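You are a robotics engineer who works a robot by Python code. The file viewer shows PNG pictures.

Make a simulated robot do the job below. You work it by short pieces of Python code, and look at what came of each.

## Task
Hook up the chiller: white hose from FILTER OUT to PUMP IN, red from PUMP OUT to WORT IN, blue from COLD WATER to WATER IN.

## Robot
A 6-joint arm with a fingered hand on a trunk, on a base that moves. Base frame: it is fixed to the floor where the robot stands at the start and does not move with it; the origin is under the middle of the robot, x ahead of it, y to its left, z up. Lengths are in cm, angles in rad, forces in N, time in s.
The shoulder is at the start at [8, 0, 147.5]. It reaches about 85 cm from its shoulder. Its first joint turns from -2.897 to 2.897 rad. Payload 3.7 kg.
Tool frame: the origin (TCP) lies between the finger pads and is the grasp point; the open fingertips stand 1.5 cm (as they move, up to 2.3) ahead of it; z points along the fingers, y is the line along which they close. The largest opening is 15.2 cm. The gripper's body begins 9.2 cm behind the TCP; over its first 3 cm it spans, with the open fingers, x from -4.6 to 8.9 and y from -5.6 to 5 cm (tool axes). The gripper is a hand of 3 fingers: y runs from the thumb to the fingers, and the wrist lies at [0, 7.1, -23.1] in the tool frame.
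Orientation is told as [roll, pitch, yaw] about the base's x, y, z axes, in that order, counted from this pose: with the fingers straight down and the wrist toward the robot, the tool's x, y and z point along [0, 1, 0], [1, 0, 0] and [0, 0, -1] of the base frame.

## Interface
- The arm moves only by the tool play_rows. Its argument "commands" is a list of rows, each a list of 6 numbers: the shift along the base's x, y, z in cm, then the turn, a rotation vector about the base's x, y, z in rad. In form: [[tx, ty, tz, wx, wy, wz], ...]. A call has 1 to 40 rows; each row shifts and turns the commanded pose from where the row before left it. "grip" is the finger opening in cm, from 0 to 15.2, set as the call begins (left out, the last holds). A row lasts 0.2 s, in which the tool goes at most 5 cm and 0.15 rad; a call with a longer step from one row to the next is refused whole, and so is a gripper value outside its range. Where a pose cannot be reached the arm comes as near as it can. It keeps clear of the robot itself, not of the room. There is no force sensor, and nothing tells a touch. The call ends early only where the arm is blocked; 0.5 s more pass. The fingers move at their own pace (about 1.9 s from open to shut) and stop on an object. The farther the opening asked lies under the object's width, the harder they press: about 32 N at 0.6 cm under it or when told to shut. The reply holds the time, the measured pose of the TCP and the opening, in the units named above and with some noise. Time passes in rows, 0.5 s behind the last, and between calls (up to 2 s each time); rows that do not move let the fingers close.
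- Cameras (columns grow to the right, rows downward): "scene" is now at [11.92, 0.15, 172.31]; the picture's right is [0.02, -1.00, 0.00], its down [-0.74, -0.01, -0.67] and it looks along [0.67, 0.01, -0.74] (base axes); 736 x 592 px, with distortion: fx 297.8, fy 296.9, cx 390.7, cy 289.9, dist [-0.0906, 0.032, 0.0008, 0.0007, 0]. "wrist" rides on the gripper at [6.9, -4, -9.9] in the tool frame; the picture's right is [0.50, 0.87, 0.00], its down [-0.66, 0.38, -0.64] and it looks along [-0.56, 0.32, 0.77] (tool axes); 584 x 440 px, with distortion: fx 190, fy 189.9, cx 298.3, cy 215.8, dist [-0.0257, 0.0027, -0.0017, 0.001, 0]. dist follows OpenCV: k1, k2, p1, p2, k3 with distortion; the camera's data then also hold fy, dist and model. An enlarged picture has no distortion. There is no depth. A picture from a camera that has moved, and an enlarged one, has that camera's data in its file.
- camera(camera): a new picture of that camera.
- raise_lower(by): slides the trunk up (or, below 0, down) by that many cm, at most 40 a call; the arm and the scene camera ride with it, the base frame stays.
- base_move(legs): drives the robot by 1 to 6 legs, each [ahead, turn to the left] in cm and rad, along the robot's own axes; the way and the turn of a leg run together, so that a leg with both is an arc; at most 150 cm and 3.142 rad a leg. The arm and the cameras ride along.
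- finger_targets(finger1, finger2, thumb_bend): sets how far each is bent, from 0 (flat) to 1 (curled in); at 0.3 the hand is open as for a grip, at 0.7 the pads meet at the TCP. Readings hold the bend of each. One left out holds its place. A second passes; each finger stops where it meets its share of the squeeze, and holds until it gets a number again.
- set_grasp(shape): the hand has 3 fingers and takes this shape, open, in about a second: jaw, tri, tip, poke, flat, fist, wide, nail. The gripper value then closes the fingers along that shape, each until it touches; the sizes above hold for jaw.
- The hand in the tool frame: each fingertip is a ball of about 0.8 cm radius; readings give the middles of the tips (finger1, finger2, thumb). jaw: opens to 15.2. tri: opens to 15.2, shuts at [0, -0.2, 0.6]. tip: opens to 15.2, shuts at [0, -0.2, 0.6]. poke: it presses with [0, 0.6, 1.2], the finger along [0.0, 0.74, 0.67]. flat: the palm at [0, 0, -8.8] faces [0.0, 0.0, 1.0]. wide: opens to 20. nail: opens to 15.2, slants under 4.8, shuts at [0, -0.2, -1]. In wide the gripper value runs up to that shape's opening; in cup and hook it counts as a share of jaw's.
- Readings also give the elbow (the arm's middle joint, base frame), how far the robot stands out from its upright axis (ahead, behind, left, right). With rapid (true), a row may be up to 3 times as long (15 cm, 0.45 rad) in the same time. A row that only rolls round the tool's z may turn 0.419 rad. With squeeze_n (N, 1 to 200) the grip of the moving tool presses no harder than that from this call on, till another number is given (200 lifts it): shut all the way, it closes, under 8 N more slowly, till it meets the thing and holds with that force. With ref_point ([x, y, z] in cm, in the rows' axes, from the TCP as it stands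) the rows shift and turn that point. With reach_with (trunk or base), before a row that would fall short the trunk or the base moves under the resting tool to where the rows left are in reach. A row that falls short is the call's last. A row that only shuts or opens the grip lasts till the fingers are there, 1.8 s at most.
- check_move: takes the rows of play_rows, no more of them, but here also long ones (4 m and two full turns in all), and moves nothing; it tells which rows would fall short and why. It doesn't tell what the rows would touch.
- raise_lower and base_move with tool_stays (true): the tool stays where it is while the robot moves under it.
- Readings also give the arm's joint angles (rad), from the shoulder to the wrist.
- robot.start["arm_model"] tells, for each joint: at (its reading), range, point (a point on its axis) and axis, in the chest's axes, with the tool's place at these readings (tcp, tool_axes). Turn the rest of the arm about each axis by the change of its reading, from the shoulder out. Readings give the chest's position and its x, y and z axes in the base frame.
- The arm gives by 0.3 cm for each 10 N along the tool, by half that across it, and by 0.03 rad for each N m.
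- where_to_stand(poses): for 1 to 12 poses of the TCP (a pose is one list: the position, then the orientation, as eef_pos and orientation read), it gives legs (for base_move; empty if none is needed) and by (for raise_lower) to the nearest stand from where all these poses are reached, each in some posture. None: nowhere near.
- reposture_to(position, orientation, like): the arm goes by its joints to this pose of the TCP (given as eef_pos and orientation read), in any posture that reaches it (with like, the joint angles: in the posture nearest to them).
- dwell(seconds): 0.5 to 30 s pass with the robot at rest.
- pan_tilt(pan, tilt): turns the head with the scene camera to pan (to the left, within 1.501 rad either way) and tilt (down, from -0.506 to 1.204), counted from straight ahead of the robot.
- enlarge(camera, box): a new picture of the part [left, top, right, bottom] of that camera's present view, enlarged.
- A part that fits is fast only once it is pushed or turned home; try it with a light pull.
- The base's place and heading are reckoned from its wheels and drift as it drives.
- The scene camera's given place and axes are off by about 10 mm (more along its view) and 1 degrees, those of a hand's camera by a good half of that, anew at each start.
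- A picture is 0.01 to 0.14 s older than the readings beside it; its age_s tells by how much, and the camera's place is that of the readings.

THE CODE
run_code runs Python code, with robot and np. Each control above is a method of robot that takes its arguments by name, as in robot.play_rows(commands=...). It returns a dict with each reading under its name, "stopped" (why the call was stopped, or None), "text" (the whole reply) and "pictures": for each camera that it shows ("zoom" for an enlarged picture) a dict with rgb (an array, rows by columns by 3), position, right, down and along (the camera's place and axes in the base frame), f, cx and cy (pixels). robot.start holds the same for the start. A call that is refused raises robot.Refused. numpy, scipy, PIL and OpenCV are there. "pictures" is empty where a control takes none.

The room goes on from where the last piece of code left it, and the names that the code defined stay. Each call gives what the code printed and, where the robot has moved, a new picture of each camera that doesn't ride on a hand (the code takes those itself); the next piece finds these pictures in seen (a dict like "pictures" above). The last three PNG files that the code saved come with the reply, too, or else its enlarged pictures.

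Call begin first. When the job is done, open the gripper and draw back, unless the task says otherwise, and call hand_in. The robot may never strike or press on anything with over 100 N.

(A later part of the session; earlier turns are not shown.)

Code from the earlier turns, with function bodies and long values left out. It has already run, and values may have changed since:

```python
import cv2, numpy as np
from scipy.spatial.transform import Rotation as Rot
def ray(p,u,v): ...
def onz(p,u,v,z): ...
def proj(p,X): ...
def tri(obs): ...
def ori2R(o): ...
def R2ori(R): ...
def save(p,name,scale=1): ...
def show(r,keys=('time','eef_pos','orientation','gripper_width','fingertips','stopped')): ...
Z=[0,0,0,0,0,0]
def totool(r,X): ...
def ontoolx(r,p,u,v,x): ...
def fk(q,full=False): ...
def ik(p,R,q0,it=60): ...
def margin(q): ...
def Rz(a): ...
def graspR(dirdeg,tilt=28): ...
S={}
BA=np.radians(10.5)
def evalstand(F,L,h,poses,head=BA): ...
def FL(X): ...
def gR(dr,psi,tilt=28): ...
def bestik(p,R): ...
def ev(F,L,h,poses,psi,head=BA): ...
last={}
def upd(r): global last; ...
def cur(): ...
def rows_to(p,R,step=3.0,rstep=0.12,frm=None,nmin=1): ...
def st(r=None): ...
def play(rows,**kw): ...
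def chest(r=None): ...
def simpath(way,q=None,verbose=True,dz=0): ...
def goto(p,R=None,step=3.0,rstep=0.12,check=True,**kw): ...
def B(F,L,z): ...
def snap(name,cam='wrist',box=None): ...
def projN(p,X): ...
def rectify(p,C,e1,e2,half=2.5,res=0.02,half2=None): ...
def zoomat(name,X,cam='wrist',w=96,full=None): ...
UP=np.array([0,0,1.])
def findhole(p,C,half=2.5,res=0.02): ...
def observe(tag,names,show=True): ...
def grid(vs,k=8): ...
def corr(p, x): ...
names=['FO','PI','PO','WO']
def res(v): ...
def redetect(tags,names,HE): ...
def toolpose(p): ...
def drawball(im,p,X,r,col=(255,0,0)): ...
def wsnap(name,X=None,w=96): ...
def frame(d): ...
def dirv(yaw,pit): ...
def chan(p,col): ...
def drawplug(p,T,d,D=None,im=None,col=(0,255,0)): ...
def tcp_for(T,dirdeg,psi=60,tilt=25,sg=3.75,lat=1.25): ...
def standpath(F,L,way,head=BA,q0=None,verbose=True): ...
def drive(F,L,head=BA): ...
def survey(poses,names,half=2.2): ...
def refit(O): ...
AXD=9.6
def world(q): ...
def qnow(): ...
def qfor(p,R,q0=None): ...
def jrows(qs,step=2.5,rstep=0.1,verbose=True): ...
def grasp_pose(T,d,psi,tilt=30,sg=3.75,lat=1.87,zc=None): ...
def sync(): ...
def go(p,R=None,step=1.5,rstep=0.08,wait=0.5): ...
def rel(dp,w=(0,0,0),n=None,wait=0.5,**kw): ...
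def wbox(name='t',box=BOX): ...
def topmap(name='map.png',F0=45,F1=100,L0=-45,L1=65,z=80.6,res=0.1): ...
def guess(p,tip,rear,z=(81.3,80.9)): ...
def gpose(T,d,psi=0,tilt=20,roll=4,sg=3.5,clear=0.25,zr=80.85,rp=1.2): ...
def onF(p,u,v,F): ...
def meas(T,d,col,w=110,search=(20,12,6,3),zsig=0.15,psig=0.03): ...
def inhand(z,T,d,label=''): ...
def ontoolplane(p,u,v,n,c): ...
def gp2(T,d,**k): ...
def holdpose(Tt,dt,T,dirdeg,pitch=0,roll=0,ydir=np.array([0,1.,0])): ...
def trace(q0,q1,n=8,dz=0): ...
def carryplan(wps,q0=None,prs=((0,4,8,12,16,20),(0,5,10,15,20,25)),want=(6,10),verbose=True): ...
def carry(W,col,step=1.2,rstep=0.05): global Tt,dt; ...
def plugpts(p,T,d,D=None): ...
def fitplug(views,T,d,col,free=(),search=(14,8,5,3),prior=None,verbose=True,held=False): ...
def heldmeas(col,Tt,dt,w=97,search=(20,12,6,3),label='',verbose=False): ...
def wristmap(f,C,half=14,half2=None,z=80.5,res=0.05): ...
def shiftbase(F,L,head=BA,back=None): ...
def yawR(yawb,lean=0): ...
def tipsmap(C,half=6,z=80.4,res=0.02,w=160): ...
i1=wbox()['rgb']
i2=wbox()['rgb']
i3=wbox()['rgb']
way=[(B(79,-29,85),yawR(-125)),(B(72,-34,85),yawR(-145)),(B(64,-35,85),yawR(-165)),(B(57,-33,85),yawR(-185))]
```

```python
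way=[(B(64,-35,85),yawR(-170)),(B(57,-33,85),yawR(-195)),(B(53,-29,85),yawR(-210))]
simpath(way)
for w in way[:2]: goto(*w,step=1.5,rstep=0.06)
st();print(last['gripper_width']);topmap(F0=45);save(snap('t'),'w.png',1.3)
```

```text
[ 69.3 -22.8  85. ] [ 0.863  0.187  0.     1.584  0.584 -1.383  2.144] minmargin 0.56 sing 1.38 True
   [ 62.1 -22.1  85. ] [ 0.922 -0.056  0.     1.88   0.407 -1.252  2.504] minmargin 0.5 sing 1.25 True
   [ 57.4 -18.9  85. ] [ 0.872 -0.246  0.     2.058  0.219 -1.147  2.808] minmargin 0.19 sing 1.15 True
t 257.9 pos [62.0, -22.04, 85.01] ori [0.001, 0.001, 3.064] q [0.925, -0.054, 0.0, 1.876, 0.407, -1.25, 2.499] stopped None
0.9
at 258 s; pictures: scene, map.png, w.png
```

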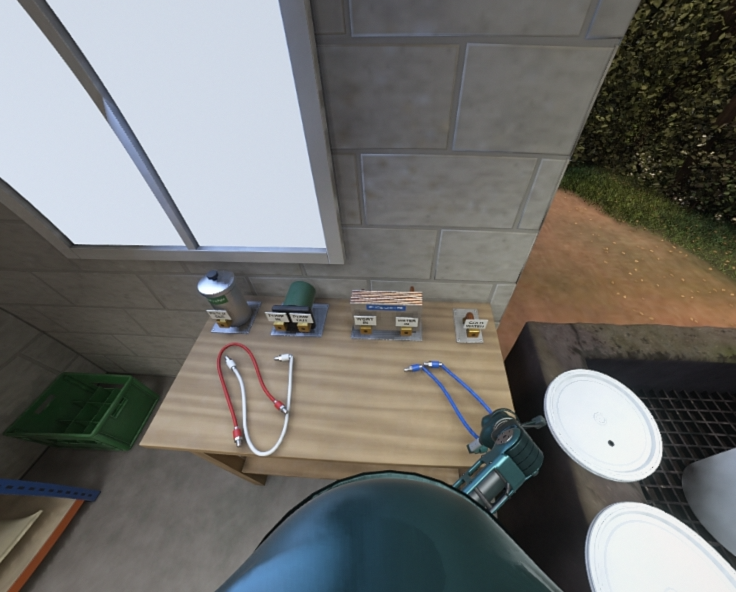

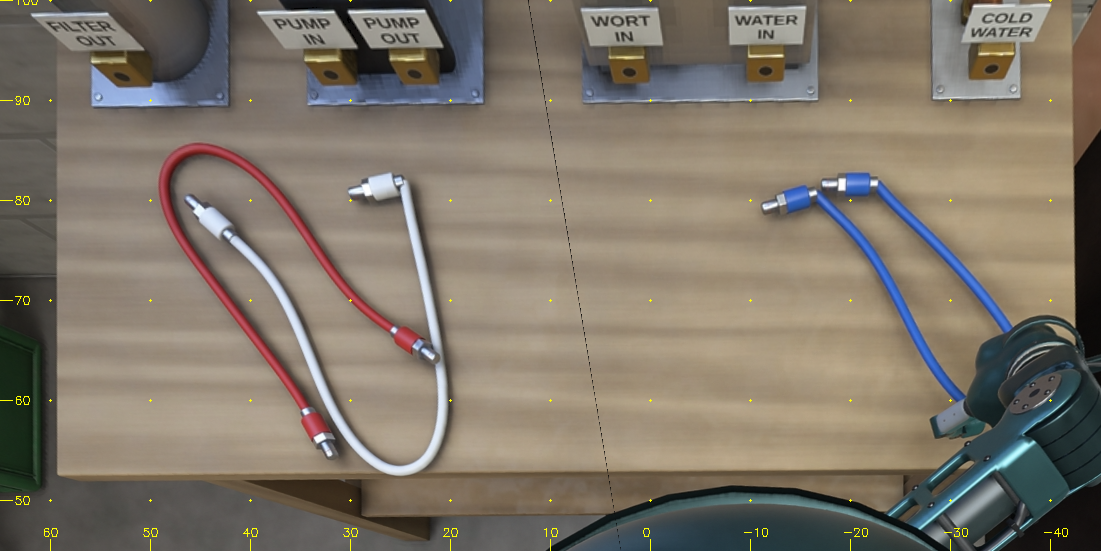

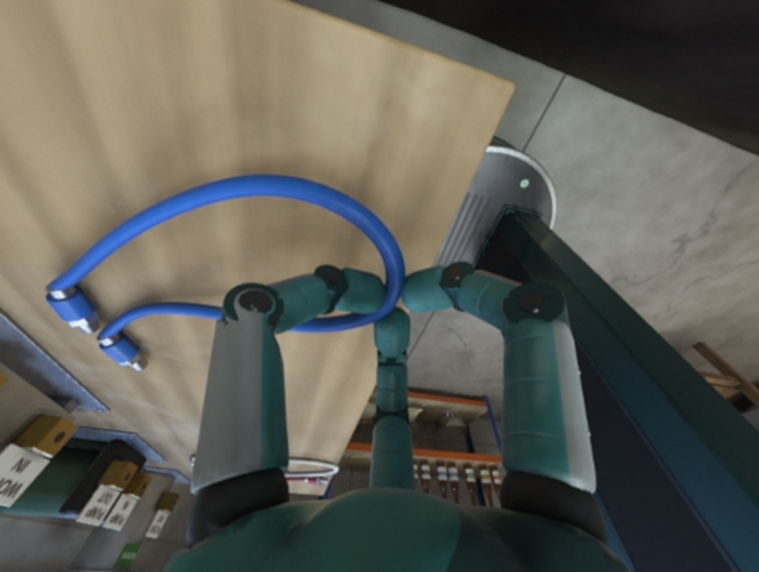

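```python
way=[(B(51,-33,84),yawR(-197)),(B(50.5,-29,83),yawR(-197))]
simpath(way)
for w in way: goto(*w,step=1.0,rstep=0.06)
st();print(last['gripper_width']);topmap(F0=45)
```

```text
[ 56.2 -23.2  84. ] [ 1.1   -0.159  0.     1.937  0.486 -1.272  2.351] minmargin 0.57 sing 1.26 True
   [ 54.9 -19.3  83. ] [ 1.027 -0.269  0.     1.993  0.459 -1.191  2.393] minmargin 0.57 sing 1.19 True
t 261.3 pos [55.14, -19.37, 82.82] ori [0.006, 0.006, 3.028] q [1.03, -0.272, 0.0, 1.991, 0.461, -1.18, 2.386] stopped None
0.9
at 261 s; pictures: scene, map.png
```

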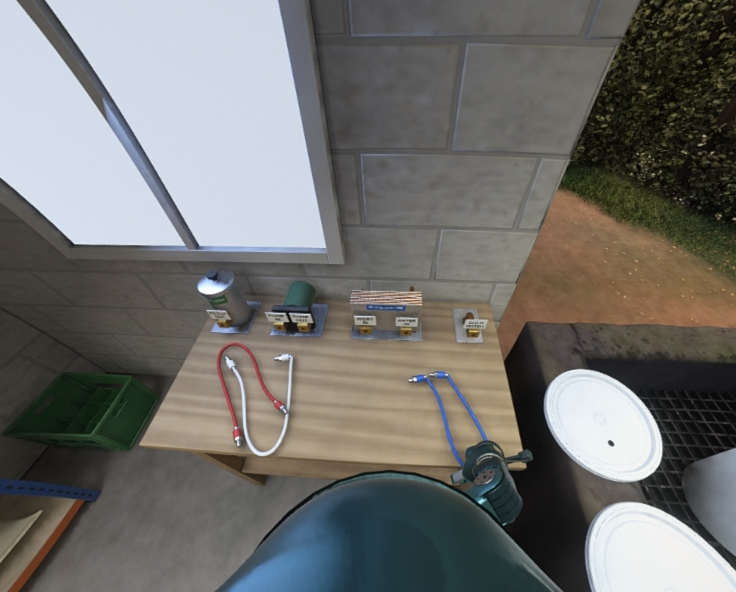

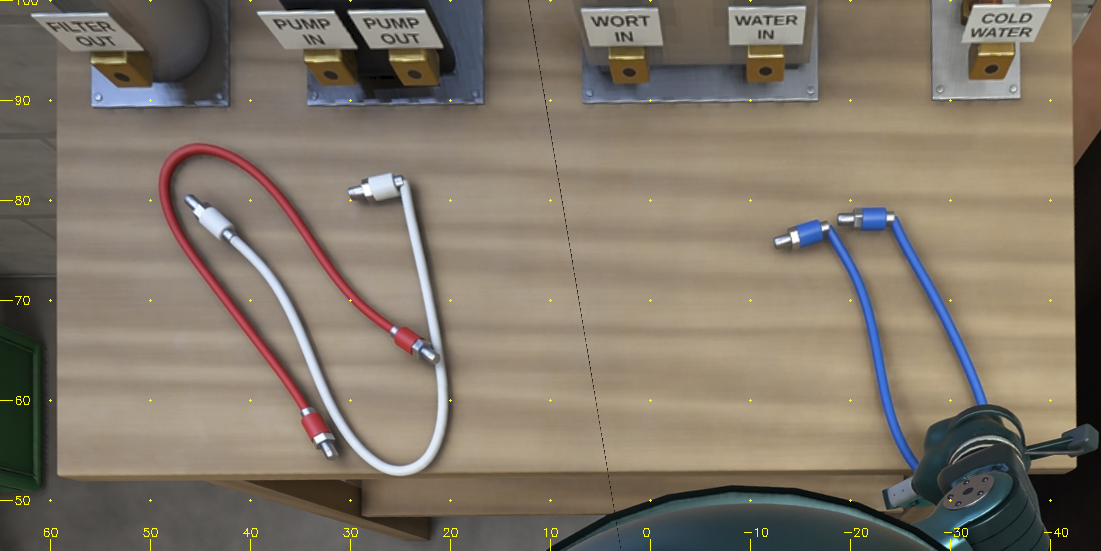

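```python
goto(B(57.5,-32,82),yawR(-190),step=1.0,rstep=0.06)
goto(B(57.5,-32,80.2),None,step=0.5);st()
play([Z]*4,grip=4.0);print(last['gripper_width'])
rel([0,0,7],n=6);st()
goto(B(62,-22,95),yawR(-150,20));topmap(F0=45)
```

```text
t 264.7 pos [62.31, -21.01, 80.19] ori [-0.001, -0.003, -3.134] q [0.904, -0.058, 0.0, 1.693, 0.473, -1.114, 2.353] stopped None
3.96
t 268.6 pos [62.42, -20.92, 86.95] ori [-0.001, -0.003, -3.134] q [0.902, -0.044, 0.0, 1.941, 0.431, -1.347, 2.475] stopped None
at 270 s; pictures: scene, map.png
```

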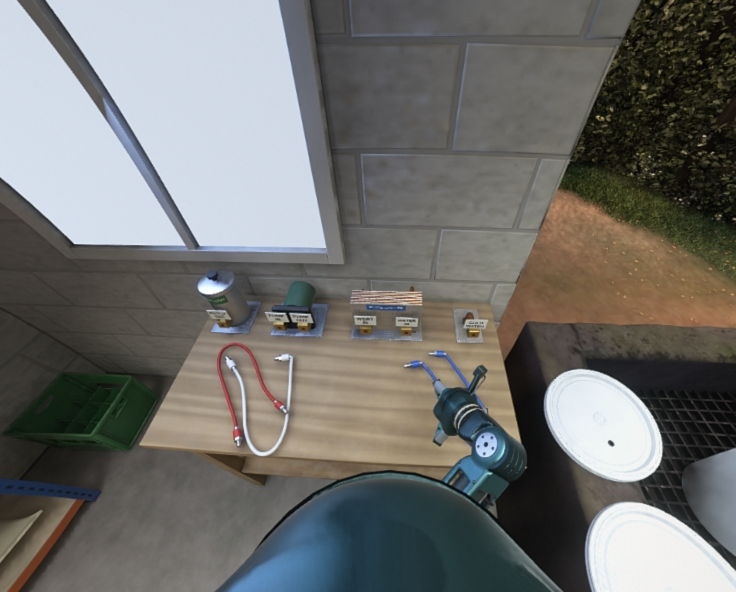

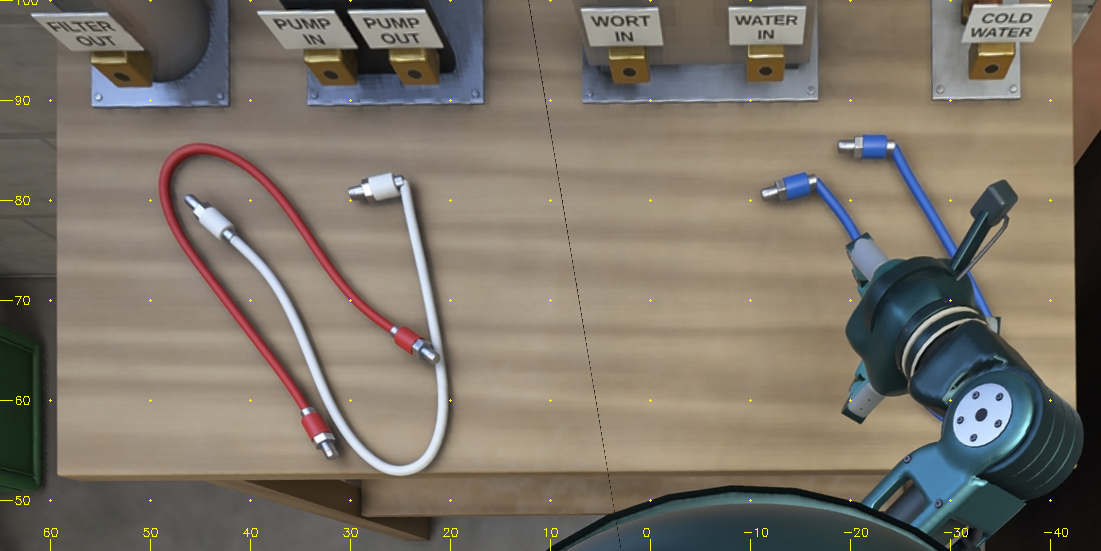

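```python
goto(B(66,-10,98),yawR(-125,30));st()
a,d_,t1,t2=drive(23,28);print(t1,d_,t2)
shiftbase(23,28,back=False)
topmap(F0=45)
```

```text
t 271.8 pos [66.7, 2.19, 98.1] ori [0.445, 0.289, -1.93] q [0.363, -0.237, 0.0, 2.361, 0.826, -1.401, 1.859] stopped None
1.579950155498424 37.81981327909945 -1.6176905840390194
legs 1.579950155498424 37.81981327909945 -1.6176905840390194
t 281.9 pos [56.78, 38.79, 97.98] ori [0.443, 0.293, -1.93] q [0.367, -0.237, 0.0, 2.358, 0.833, -1.401, 1.857] stopped None
[15.9, 31.61, 0.218] [ 21.358  28.098 139.32 ]
at 282 s; pictures: scene, map.png
```

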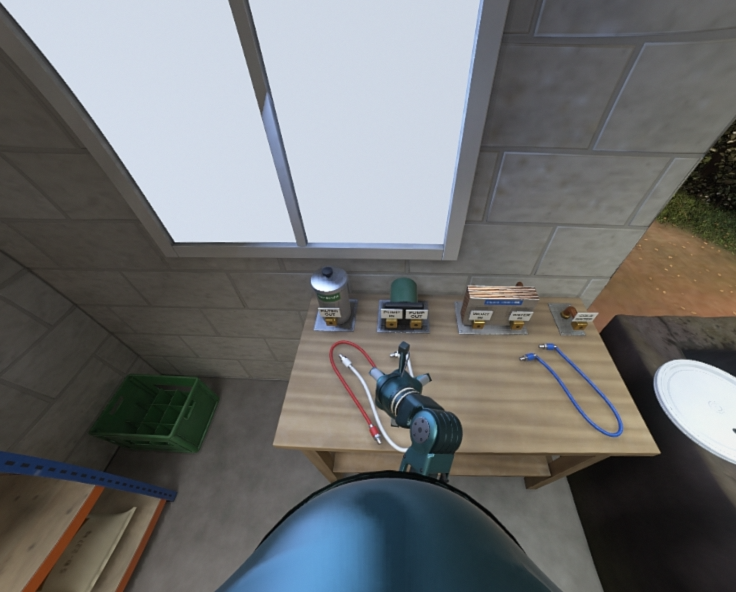

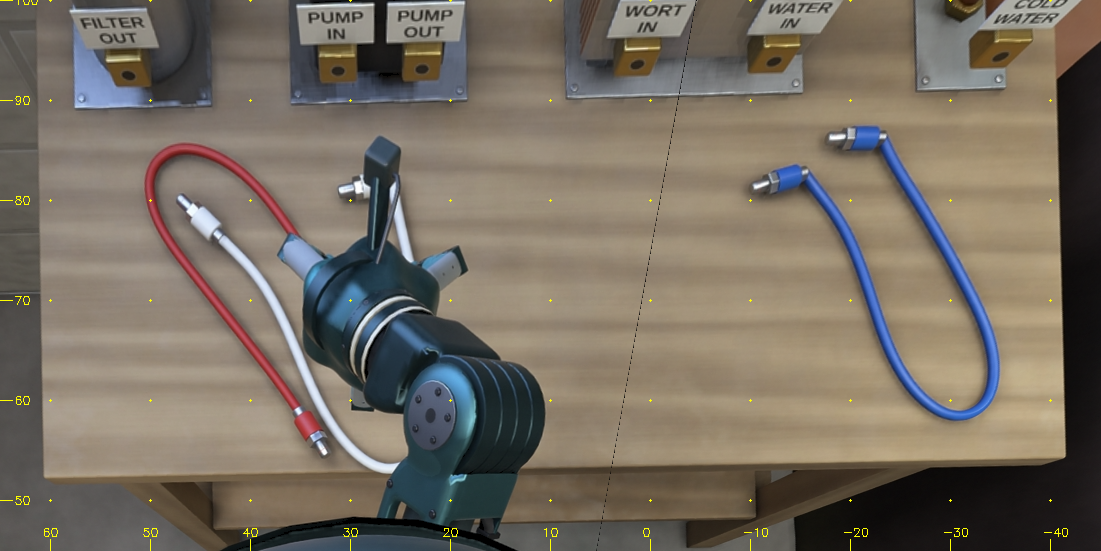

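```python
goto(B(75,40,93),gR(10.5,10,40))
upd(robot.raise_lower(by=-9,tool_stays=True));st()
O=survey([(B(78,44,92),gR(10.5,30,45)),(B(78,30,93),gR(10.5,20,45)),(B(77,19,92),gR(10.5,30,45)),(B(76,40,94),gR(10.5,0,40))],names,half=3.2)
tf,dy=refit(O)
for n in S: S[n]=tf(S[n]);print(n,FL(S[n]))
AXD+=np.degrees(dy);print(AXD)
f=wsnap('f');save(wristmap(f,B(82,42,0),12,11,z=80.4,res=0.03),'w.png')
```

```text
t 285.8 pos [66.57, 52.79, 93.28] ori [0.688, -0.112, -1.257] q [-0.108, 0.188, 0.0, 2.086, 0.604, -1.62, 1.531] stopped None
0 FO [-0.     0.946 -1.138] 0.769 0.001
0 PO [ 0.    -0.156 -0.627] 0.752 0.008
1 PI [-0.     0.884 -0.881] 0.756 0.004
1 PO [ 0.     0.594 -0.736] 0.752 0.002
2 PI [ 0.     1.435 -0.592] 0.747 0.003
2 PO [-0.     1.121 -0.467] 0.742 0.002
3 FO [-0.     1.767 -1.582] 0.775 0.005
3 PI [ 0.     0.623 -1.066] 0.761 0.001
3 PO [-0.     0.403 -0.885] 0.758 0.007
shift [-0.753  1.302  0.135] 0.01810392851799157 [0.202 0.039 0.034 0.067 0.135 0.092 0.033 0.051 0.14 ]
FO [90.326 50.476 85.381]
PI [90.369 30.396 85.447]
PO [90.377 22.405 85.503]
WO [90.454  1.851 85.525]
WA [ 90.301 -10.782  85.485]
CW [ 90.428 -32.202  85.485]
10.637278696687448
at 294 s; pictures: scene, h.png, w.png
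```

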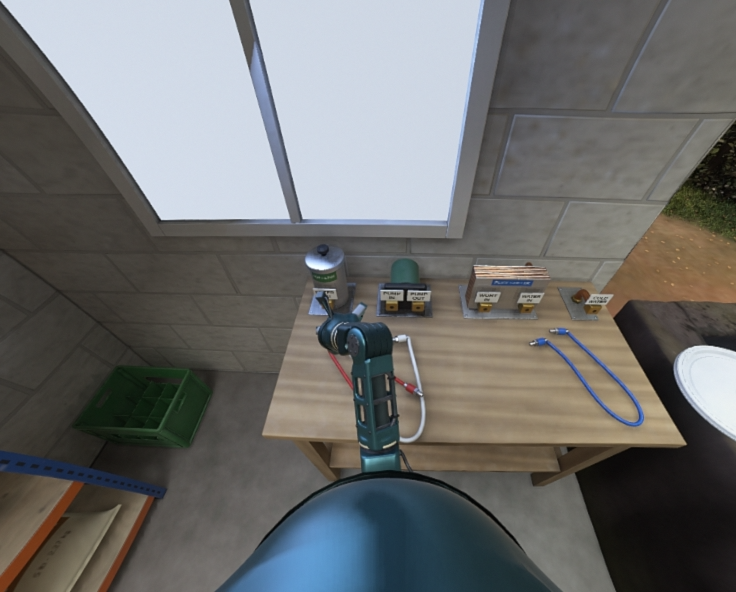

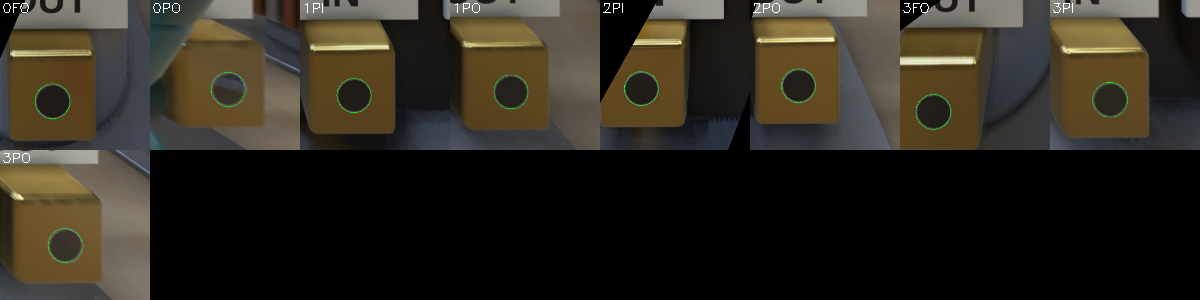

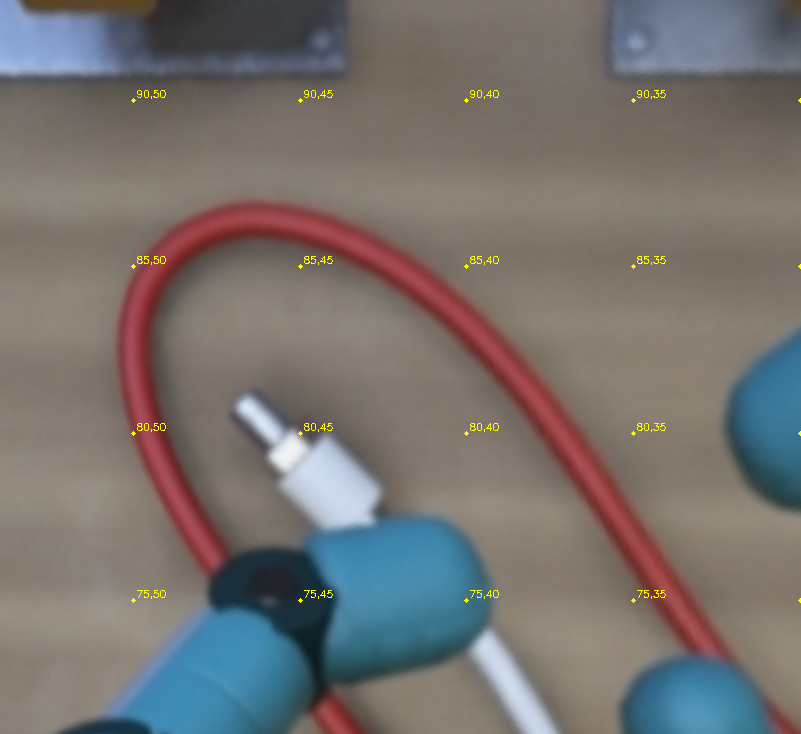

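```python
def leanR(yawb,lean,beta):
    "fingers down with tool y at bench yaw, then the hand's body leaned toward bench azimuth beta"
    b=dirv(BA+np.radians(beta),0)
    return Rot.from_rotvec(np.cross(UP,b)*np.radians(lean)).as_matrix()@yawR(yawb)
RW=[(B(83,50,83.5),leanR(88,0,0),126),(B(83,50,79.8),leanR(88,0,0),126),(B(80,48,90),leanR(85,20,-150),135),(B(76,44,102),leanR(75,45,-160),147),(B(78,30,105),leanR(45,58,180),147),(B(79,14,105),leanR(5,62,165),147),(B(78,-4,104),leanR(-25,58,145),147),(B(66,-12,100),leanR(-45,50,130),147),(B(56,-8,92),leanR(-65,35,125),147),(B(54,3,84),leanR(-85,20,130),147)]
c=FL(last['chest position']);print(c,last['robot x, y, heading'])
standpath(c[0],c[1],RW,head=last['robot x, y, heading'][2])
```

```text
[ 21.44   28.266 130.46 ] [15.9, 31.61, 0.218]
at 294 s; pictures: none, as the robot has not moved
```

```python
for h in (112,116,120,124):
    print(h);standpath(c[0],c[1],[(RW[0][0],RW[0][1],h),(RW[1][0],RW[1][1],h)],head=0.218)
print('other stand')
for F,L in ((24.5,36),(24.5,32)):
  for h in (124,128):
    print(F,L,h);standpath(F,L,[(p,R,hh if i>1 else h) for i,(p,R,hh) in enumerate(RW)])
```

```text
112
116
120
124
other stand
24.5 36 124
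     [83.  50.  83.5] 124 [-0.394  0.883  0.     0.878 -0.695 -1.99  -1.36 ] 0.02 True
     [83.  50.  79.8] 124 [-0.394  0.886  0.     0.731 -0.66  -1.878 -1.264] 0.13 True
     [80. 48. 90.] 135 [-0.35   0.46   0.     1.515 -0.599 -1.902 -1.254] 0.07 True
     [ 76.  44. 102.] 147 [-0.298  0.047  0.     1.969 -0.538 -1.638 -0.927] 0.16 True
     [ 78.  30. 105.] 147 [ 0.034  0.004  0.     2.03  -0.456 -1.545 -0.675] 0.4 True
     [ 79.  14. 105.] 147 [ 0.462  0.158  0.     1.847 -0.138 -1.558 -0.455] 0.45 True
     [ 78.  -4. 104.] 147 [ 0.733  0.47   0.     1.385 -0.073 -1.523 -0.247] 0.45 True
     [ 66. -12. 100.] 147 [ 0.974  0.486  0.     1.284 -0.038 -1.589 -0.167] 0.42 True
     [56. -8. 92.] 147 [ 1.13   0.392  0.     1.239  0.098 -1.728 -0.021] 0.28 True
     [54.  3. 84.] 147 [ 1.108  0.265  0.     1.157  0.314 -1.748  0.31 ] 0.25 True
24.5 36 128
     [83.  50.  83.5] 128 [-0.394  0.888  0.     0.716 -0.658 -1.868 -1.255] 0.14 True
     [83.  50.  79.8] 128 [-0.394  0.955  0.     0.428 -0.63  -1.691 -1.12 ] 0.32 True
     [80. 48. 90.] 135 [-0.35   0.46   0.     1.515 -0.599 -1.902 -1.254] 0.1 True
     [ 76.  44. 102.] 147 [-0.298  0.047  0.     1.969 -0.538 -1.638 -0.927] 0.16 True
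     [ 78.  30. 105.] 147 [ 0.034  0.004  0.     2.03  -0.456 -1.545 -0.675] 0.4 True
     [ 79.  14. 105.] 147 [ 0.462  0.158  0.     1.847 -0.138 -1.558 -0.455] 0.45 True
     [ 78.  -4. 104.] 147 [ 0.733  0.47   0.     1.385 -0.073 -1.523 -0.247] 0.45 True
     [ 66. -12. 100.] 147 [ 0.974  0.486  0.     1.284 -0.038 -1.589 -0.167] 0.42 True
     [56. -8. 92.] 147 [ 1.13   0.392  0.     1.239  0.098 -1.728 -0.021] 0.28 True
     [54.  3. 84.] 147 [ 1.108  0.265  0.     1.157  0.314 -1.748  0.31 ] 0.25 True
24.5 32 124
     [83.  50.  83.5] 124 [-0.459  0.976  0.     0.68  -0.655 -1.949 -1.234] 0.06 True
     [83.  50.  79.8] 124 [-0.459  1.026  0.     0.43  -0.618 -1.788 -1.11 ] 0.22 True
     [80. 48. 90.] 135 [-0.433  0.506  0.     1.435 -0.601 -1.918 -1.166] 0.07 True
     [ 76.  44. 102.] 147 [-0.419  0.086  0.     1.92  -0.581 -1.689 -0.829] 0.13 True
     [ 78.  30. 105.] 147 [-0.105  0.008  0.     2.026 -0.518 -1.603 -0.565] 0.35 True
     [ 79.  14. 105.] 147 [ 0.352  0.114  0.     1.905 -0.185 -1.588 -0.359] 0.42 True
     [ 78.  -4. 104.] 147 [ 0.662  0.391  0.     1.516 -0.096 -1.581 -0.184] 0.41 True
     [ 66. -12. 100.] 147 [ 0.92   0.382  0.     1.457 -0.048 -1.661 -0.118] 0.35 True
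     [56. -8. 92.] 147 [ 1.086  0.274  0.     1.421  0.103 -1.788  0.03 ] 0.22 True
     [54.  3. 84.] 147 [ 1.056  0.147  0.     1.323  0.333 -1.777  0.376] 0.2 True
24.5 32 128
     [83.  50.  83.5] 128 [-0.459  1.039  0.     0.389 -0.615 -1.765 -1.093] 0.24 True
     [83.  50.  79.8] 128 [-0.459  0.984  0.     0.389 -0.595 -1.721 -1.057] 0.29 False
     [80. 48. 90.] 135 [-0.433  0.506  0.     1.435 -0.601 -1.918 -1.166] 0.09 True
     [ 76.  44. 102.] 147 [-0.419  0.086  0.     1.92  -0.581 -1.689 -0.829] 0.13 True
     [ 78.  30. 105.] 147 [-0.105  0.008  0.     2.026 -0.518 -1.603 -0.565] 0.35 True
     [ 79.  14. 105.] 147 [ 0.352  0.114  0.     1.905 -0.185 -1.588 -0.359] 0.42 True
     [ 78.  -4. 104.] 147 [ 0.662  0.391  0.     1.516 -0.096 -1.581 -0.184] 0.41 True
     [ 66. -12. 100.] 147 [ 0.92   0.382  0.     1.457 -0.048 -1.661 -0.118] 0.35 True
     [56. -8. 92.] 147 [ 1.086  0.274  0.     1.421  0.103 -1.788  0.03 ] 0.22 True
     [54.  3. 84.] 147 [ 1.056  0.147  0.     1.323  0.333 -1.777  0.376] 0.2 True
at 294 s; pictures: none, as the robot has not moved
```

```python
goto(B(71,36,96),gR(10.5,0,40))
shiftbase(24.2,36,back=False)
O=survey([(B(78,44,92),gR(10.5,30,45)),(B(78,32,93),gR(10.5,20,45)),(B(78,21,92),gR(10.5,20,45)),(B(76,42,94),gR(10.5,0,40))],names,half=3.2)
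tf,dy=refit(O)
for n in S: S[n]=tf(S[n]);print(n,FL(S[n]))
AXD+=np.degrees(dy);print(AXD)
f=wsnap('f');save(wristmap(f,B(82,44,0),12,11,z=80.4,res=0.03),'w.png')
```

```text
legs 1.1914391018508699 8.305159215360643 -1.2261795303914649
t 302.0 pos [65.06, 55.17, 96.18] ori [0.692, 0.005, -1.414] q [0.016, 0.096, 0.0, 2.313, 0.696, -1.672, 1.672] stopped None
[17.36, 39.42, 0.19] [ 24.344  35.925 130.31 ]
0 FO [ 0.    -0.138 -0.234] 0.722 0.002
0 PO [-0.    -0.305 -0.291] 0.724 0.006
1 PI [0.    0.062 0.001] 0.719 0.002
2 PI [-0.    -0.061  0.064] 0.712 0.002
2 PO [-0.    -0.013  0.052] 0.713 0.003
3 FO [ 0.    -0.141 -0.114] 0.72 0.001
3 PI [-0.    -0.145 -0.163] 0.726 0.005
3 PO [ 0.    -0.208 -0.201] 0.729 0.009
shift [-0.011 -0.087 -0.089] 0.0014071141241311475 [0.079 0.063 0.139 0.117 0.03  0.138 0.106 0.063]
FO [90.281 50.389 85.292]
PI [90.352 30.309 85.358]
PO [90.372 22.318 85.415]
WO [90.478  1.764 85.436]
WA [ 90.343 -10.869  85.397]
CW [ 90.5   -32.289  85.397]
10.717900397293409
at 310 s; pictures: scene, h.png, w.png
```

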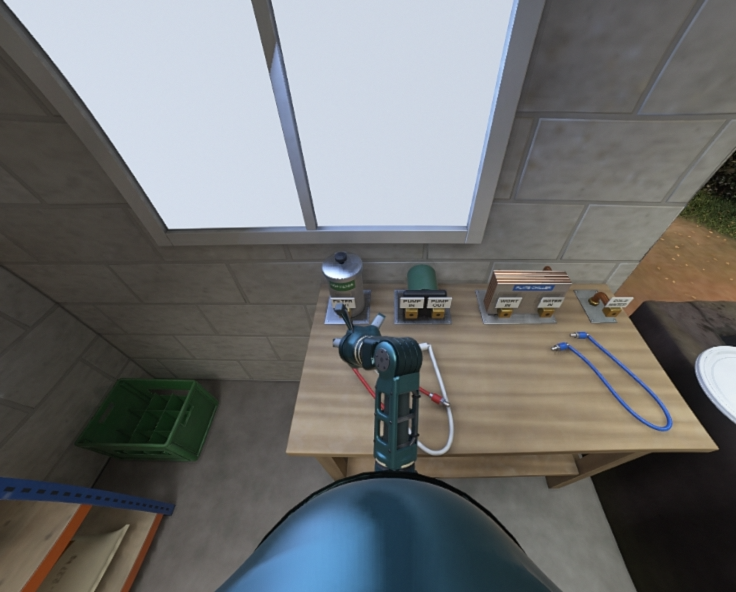

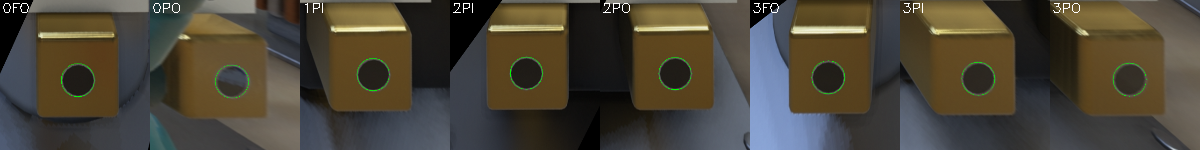

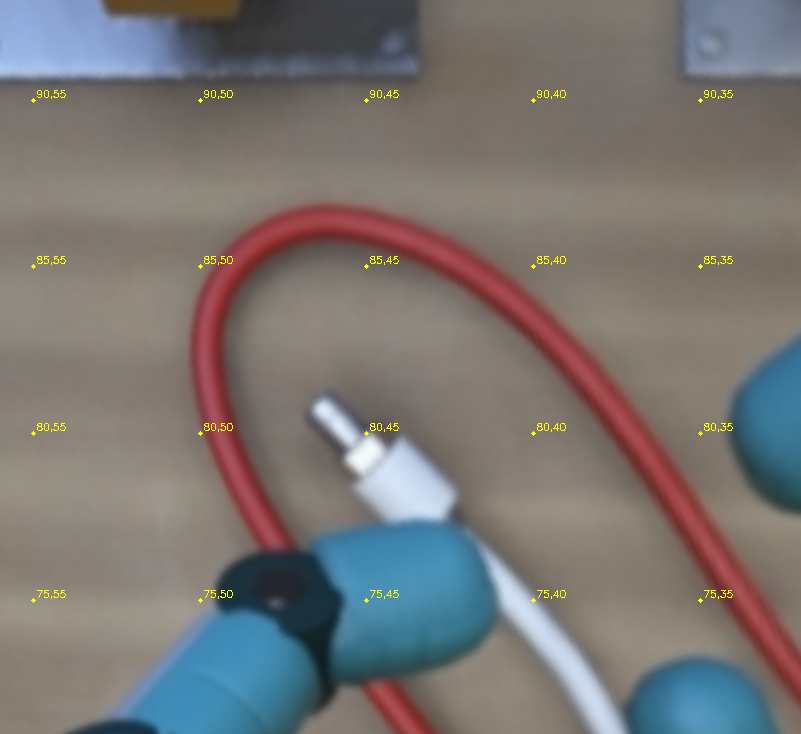

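```python
play([Z]*3,grip=2.7);print(last['shape'],last['fingertips'])
f=wsnap('f');print(ontoolplane(f,178,233,[1,0,0],1.0),ontoolplane(f,247,217,[1,0,0],0.9))
HP=B(83.3,49.75,80.4);Rh=yawR(83)
ph=HP+Rh@np.array([0,0.35,0]);ph[2]=84
upd(robot.raise_lower(by=6));
qa=qfor(B(72,44,92),leanR(80,30,180),np.array([-0.35,0.3,0,1.6,-0.6,-1.7,-1.25]));print(qa)
rows=jrows([qa]);print(robot.check_move(commands=rows[:40])['text'],len(rows))
```

```text
nail [[1.91, 1.11, -1.03], [-1.96, 1.11, -0.96], [0.04, -2.26, -0.99]]
[ 1.    -6.504 -4.647] [ 0.9   -4.103 -2.139]
[-0.468  0.139  0.     1.937 -0.847 -1.958 -1.12 ]
   tcp [76.6 41.7 99.6] min tip z 99.1 max F 77.3 cam [ 75.6  47.6 111.9]
   tcp [78.4 40.7 99.4] min tip z 99.1 max F 78.9 cam [ 74.6  49.8 109. ]
   tcp [79.6 40.9 99.4] min tip z 98.4 max F 79.9 cam [ 73.   51.4 105.3]
   tcp [80.1 41.9 99. ] min tip z 97.6 max F 80.0 cam [ 70.9  51.8 101.5]
   tcp [79.9 43.3 98.1] min tip z 96.5 max F 79.6 cam [68.4 50.9 98. ]
   tcp [78.8 44.6 96.5] min tip z 95.2 max F 79.1 cam [65.8 48.8 95.4]
   tcp [76.9 45.2 94.6] min tip z 93.9 max F 77.7 cam [63.2 45.8 94.3]
   tcp [74.3 44.8 92.9] min tip z 92.9 max F 75.5 cam [60.9 42.7 94.8]
   tcp [72. 44. 92.] min tip z 92.0 max F 73.4 cam [59.4 40.6 96.3]
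every row is in reach
fingertips at the last pose, as now bent (base frame): [[60.6, 57.4, 92.1], [63.9, 57.4, 93.9], [62.4, 54.1, 92.7]] 32
at 313 s; pictures: scene
```

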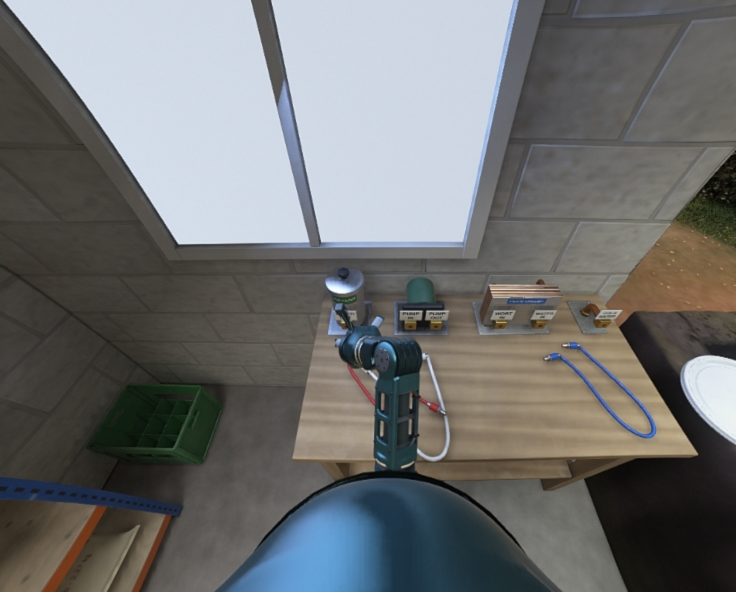

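```python
play(rows);st()
HP=B(83.0,49.8,80.4);Rh=yawR(92)
ph=HP+Rh@np.array([0,0.35,0]);ph[2]=84
simpath([(B(78,49,86),leanR(90,12,180))])
goto(B(78,49,86),leanR(90,12,180))
print(FL(last['chest position']))
for h in (126,127,128,129): standpath(24.35,35.93,[(B(78,49,86),leanR(90,12,180),h),(ph,Rh,h),(np.r_[ph[:2],79.6],Rh,h)],head=0.19)
```

```text
t 319.6 pos [62.74, 56.25, 92.06] ori [-0.517, -0.087, 1.604] q [-0.464, 0.14, 0.0, 1.937, -0.843, -1.955, -1.126] stopped None
   [67.8 62.4 86. ] [-0.451  0.489  0.     1.243 -0.734 -1.832 -1.2  ] minmargin 0.07 sing 1.83 True
[ 24.33   35.958 136.38 ]
     [78. 49. 86.] 126 [-0.451  0.556  0.     1.524 -0.835 -2.081 -1.463] -0.07 True
     [82.988 50.15  84.   ] 126 [-0.392  0.867  0.     0.854 -0.693 -1.919 -1.385] -0.02 True
     [82.988 50.15  79.6  ] 126 [-0.392  0.887  0.     0.644 -0.66  -1.771 -1.262] 0.24 True
     [78. 49. 86.] 127 [-0.451  0.545  0.     1.503 -0.823 -2.059 -1.437] -0.05 True
     [82.988 50.15  84.   ] 127 [-0.392  0.867  0.     0.816 -0.685 -1.89  -1.36 ] 0.0 True
     [82.988 50.15  79.6  ] 127 [-0.392  0.903  0.     0.572 -0.654 -1.726 -1.227] 0.28 True
     [78. 49. 86.] 128 [-0.451  0.535  0.     1.481 -0.811 -2.038 -1.411] -0.03 True
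     [82.988 50.15  84.   ] 128 [-0.392  0.87   0.     0.773 -0.677 -1.858 -1.333] 0.03 True
     [82.988 50.15  79.6  ] 128 [-0.392  0.93   0.     0.476 -0.648 -1.671 -1.185] 0.34 True
     [78. 49. 86.] 129 [-0.451  0.526  0.     1.458 -0.799 -2.015 -1.385] -0.01 True
     [82.988 50.15  84.   ] 129 [-0.392  0.874  0.     0.725 -0.669 -1.824 -1.305] 0.05 True
     [82.988 50.15  79.6  ] 129 [-0.392  1.007  0.     0.265 -0.644 -1.564 -1.104] 0.23 True
at 321 s; pictures: scene
```

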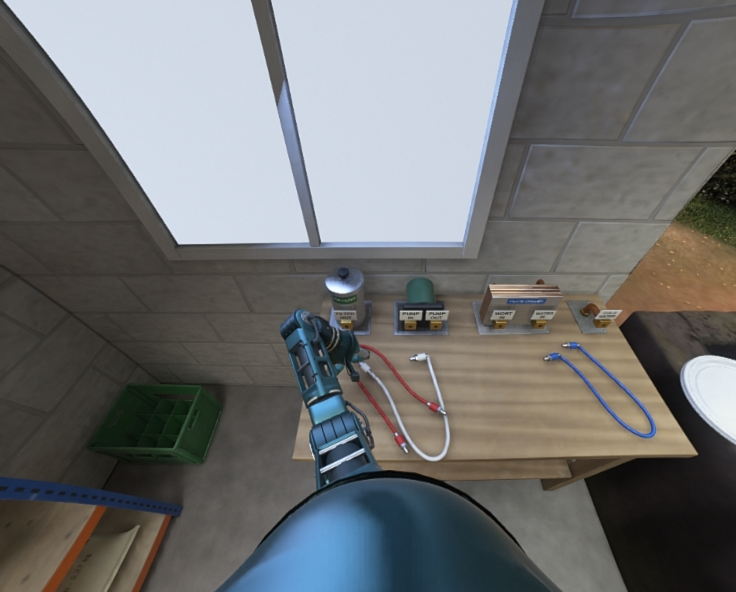

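```python
upd(robot.raise_lower(by=-5.5,tool_stays=True));st()
simpath([(ph,Rh)]);go(ph,Rh,step=1.0)
im,f=tipsmap(HP,half=7,w=220);save(np.hstack([im,cv2.resize(snap('t')['rgb'],(930,701))]),'w.png');st()
```

```text
t 322.4 pos [67.98, 62.6, 86.11] ori [-0.21, 0.004, 1.753] q [-0.454, 0.524, 0.0, 1.388, -0.778, -1.967, -1.325] stopped None
   [72.5 64.4 84. ] [-0.394  0.895  0.     0.606 -0.656 -1.748 -1.243] minmargin 0.1 sing 1.75 True
at [83.054 50.121 84.113] err [ 0.066 -0.029  0.113] [ 0.294 -0.093  0.182] None
t 324.6 pos [72.45, 64.22, 84.1] ori [0.0, -0.003, 1.793] q [-0.389, 0.881, 0.0, 0.637, -0.656, -1.754, -1.26] stopped None
at 325 s; pictures: scene, w.png
```

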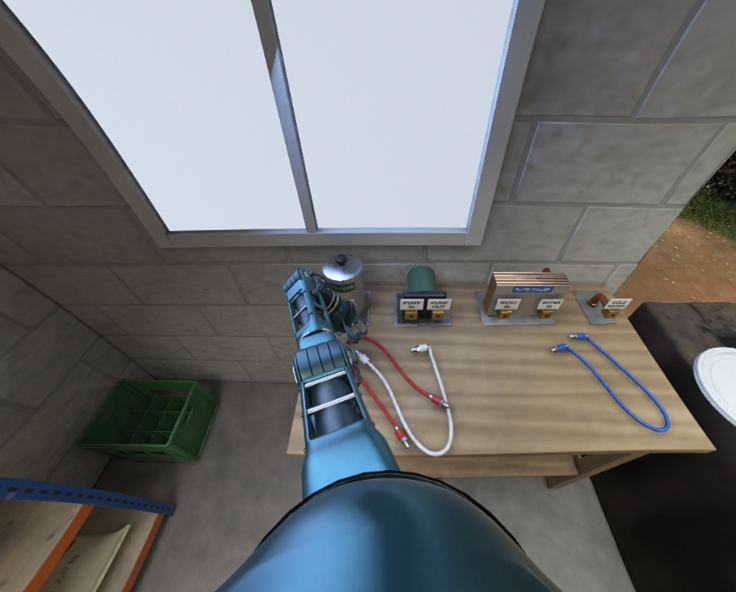

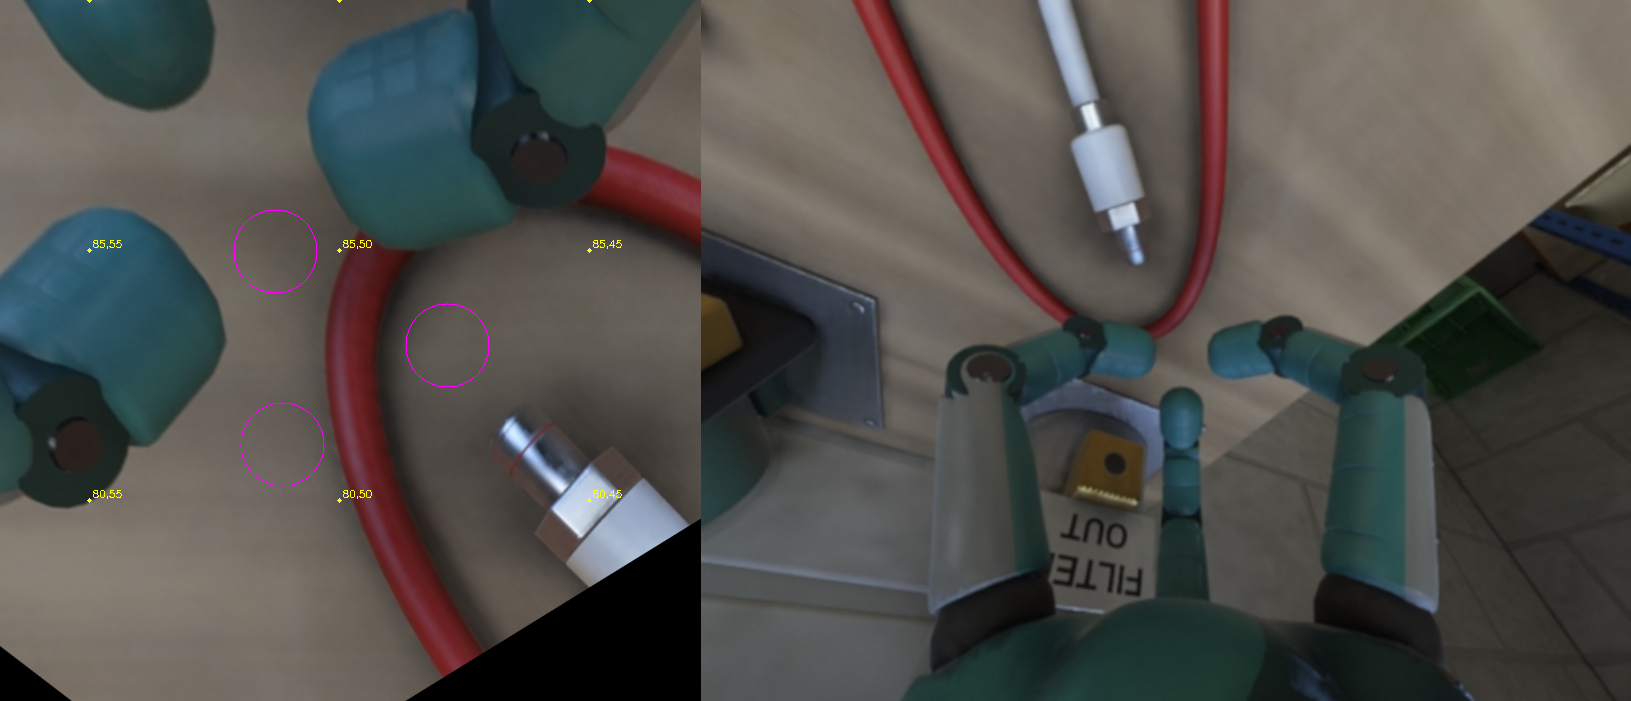

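```python
rel(B(0,0.2,0))
upd(robot.raise_lower(by=-3.7));upd(robot.dwell(seconds=0.5));print(last['eef_pos'],sync()[0]);i0=wbox()['rgb']
for i in range(3):
    rel([0,0,-0.3]);print(last['eef_pos'],sync()[0],last['joint angles'])
    if sync()[0][2]<79.85 and last['eef_pos'][2]<79.9: break
save(np.hstack([i0,wbox()['rgb']]),'w.png',1.2)
```

```text
[72.35, 64.36, 80.5] [72.287 64.619 80.411]
[72.44, 64.48, 80.14] [72.381 64.607 79.989] [-0.393, 0.89, 0.0, 0.607, -0.653, -1.74, -1.244]
[72.34, 64.44, 79.77] [72.396 64.666 79.795] [-0.394, 0.895, 0.0, 0.59, -0.653, -1.73, -1.236]
at 329 s; pictures: scene, w.png
```

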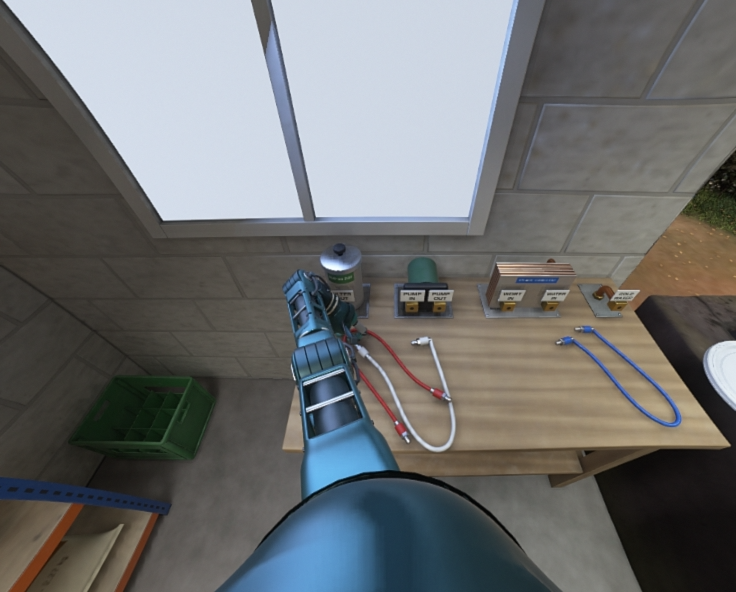

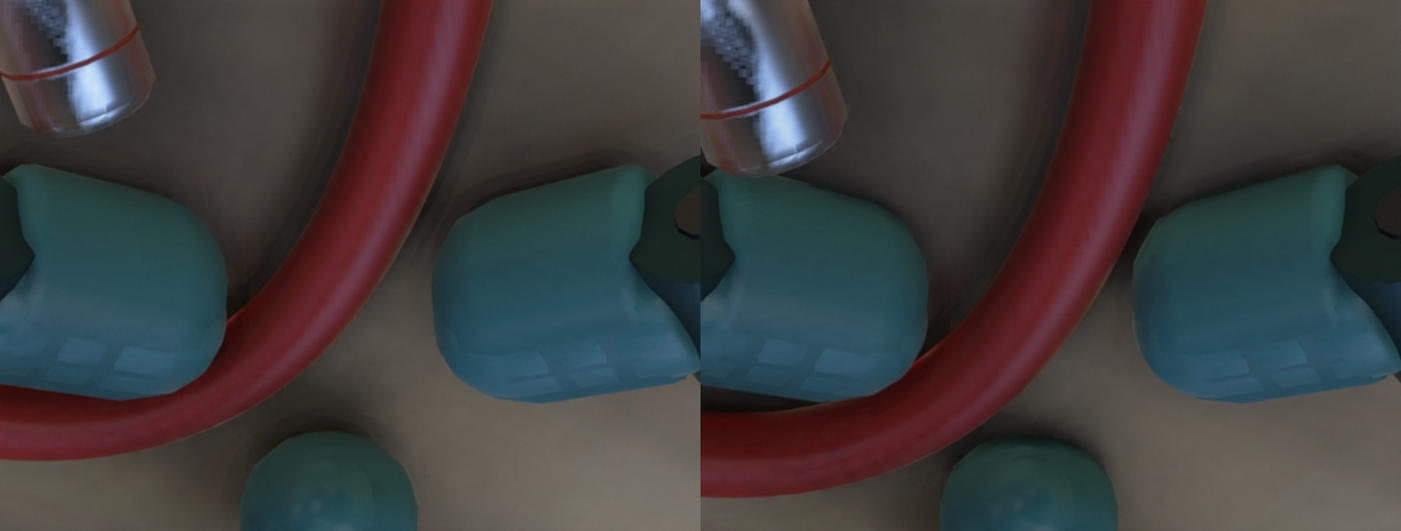

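```python
rel([0,0,-0.12])
play([Z]*2,grip=0,squeeze_n=12);upd(robot.dwell(seconds=1));print(last['gripper_width'],last['fingertips'],last['eef_pos']);i1=wbox()['rgb']
upd(robot.raise_lower(by=6));print(last['gripper_width']);i2=wbox()['rgb']
simpath([(B(80,48,88),leanR(88,18,-150))]);goto(B(80,48,88),leanR(88,18,-150),step=1.2,rstep=0.06)
upd(robot.raise_lower(by=6));print(last['gripper_width']);i3=wbox()['rgb'];st()
save(np.hstack([i1,i2,i3]),'w.png');topmap()
```

```text
1.09 [[1.23, 0.69, -1.01], [-1.05, 0.63, -0.97], [0.05, -1.47, -1.09]] [72.41, 64.6, 79.78]
1.09
   [69.9 61.8 88. ] [-0.351  0.478  0.     1.481 -0.62  -1.887 -1.306] minmargin 0.12 sing 1.84 True
0.99
t 336.3 pos [69.83, 61.83, 94.08] ori [-0.264, -0.158, 1.746] q [-0.354, 0.478, 0.0, 1.48, -0.627, -1.89, -1.312] stopped None
at 336 s; pictures: scene, w.png, map.png
```

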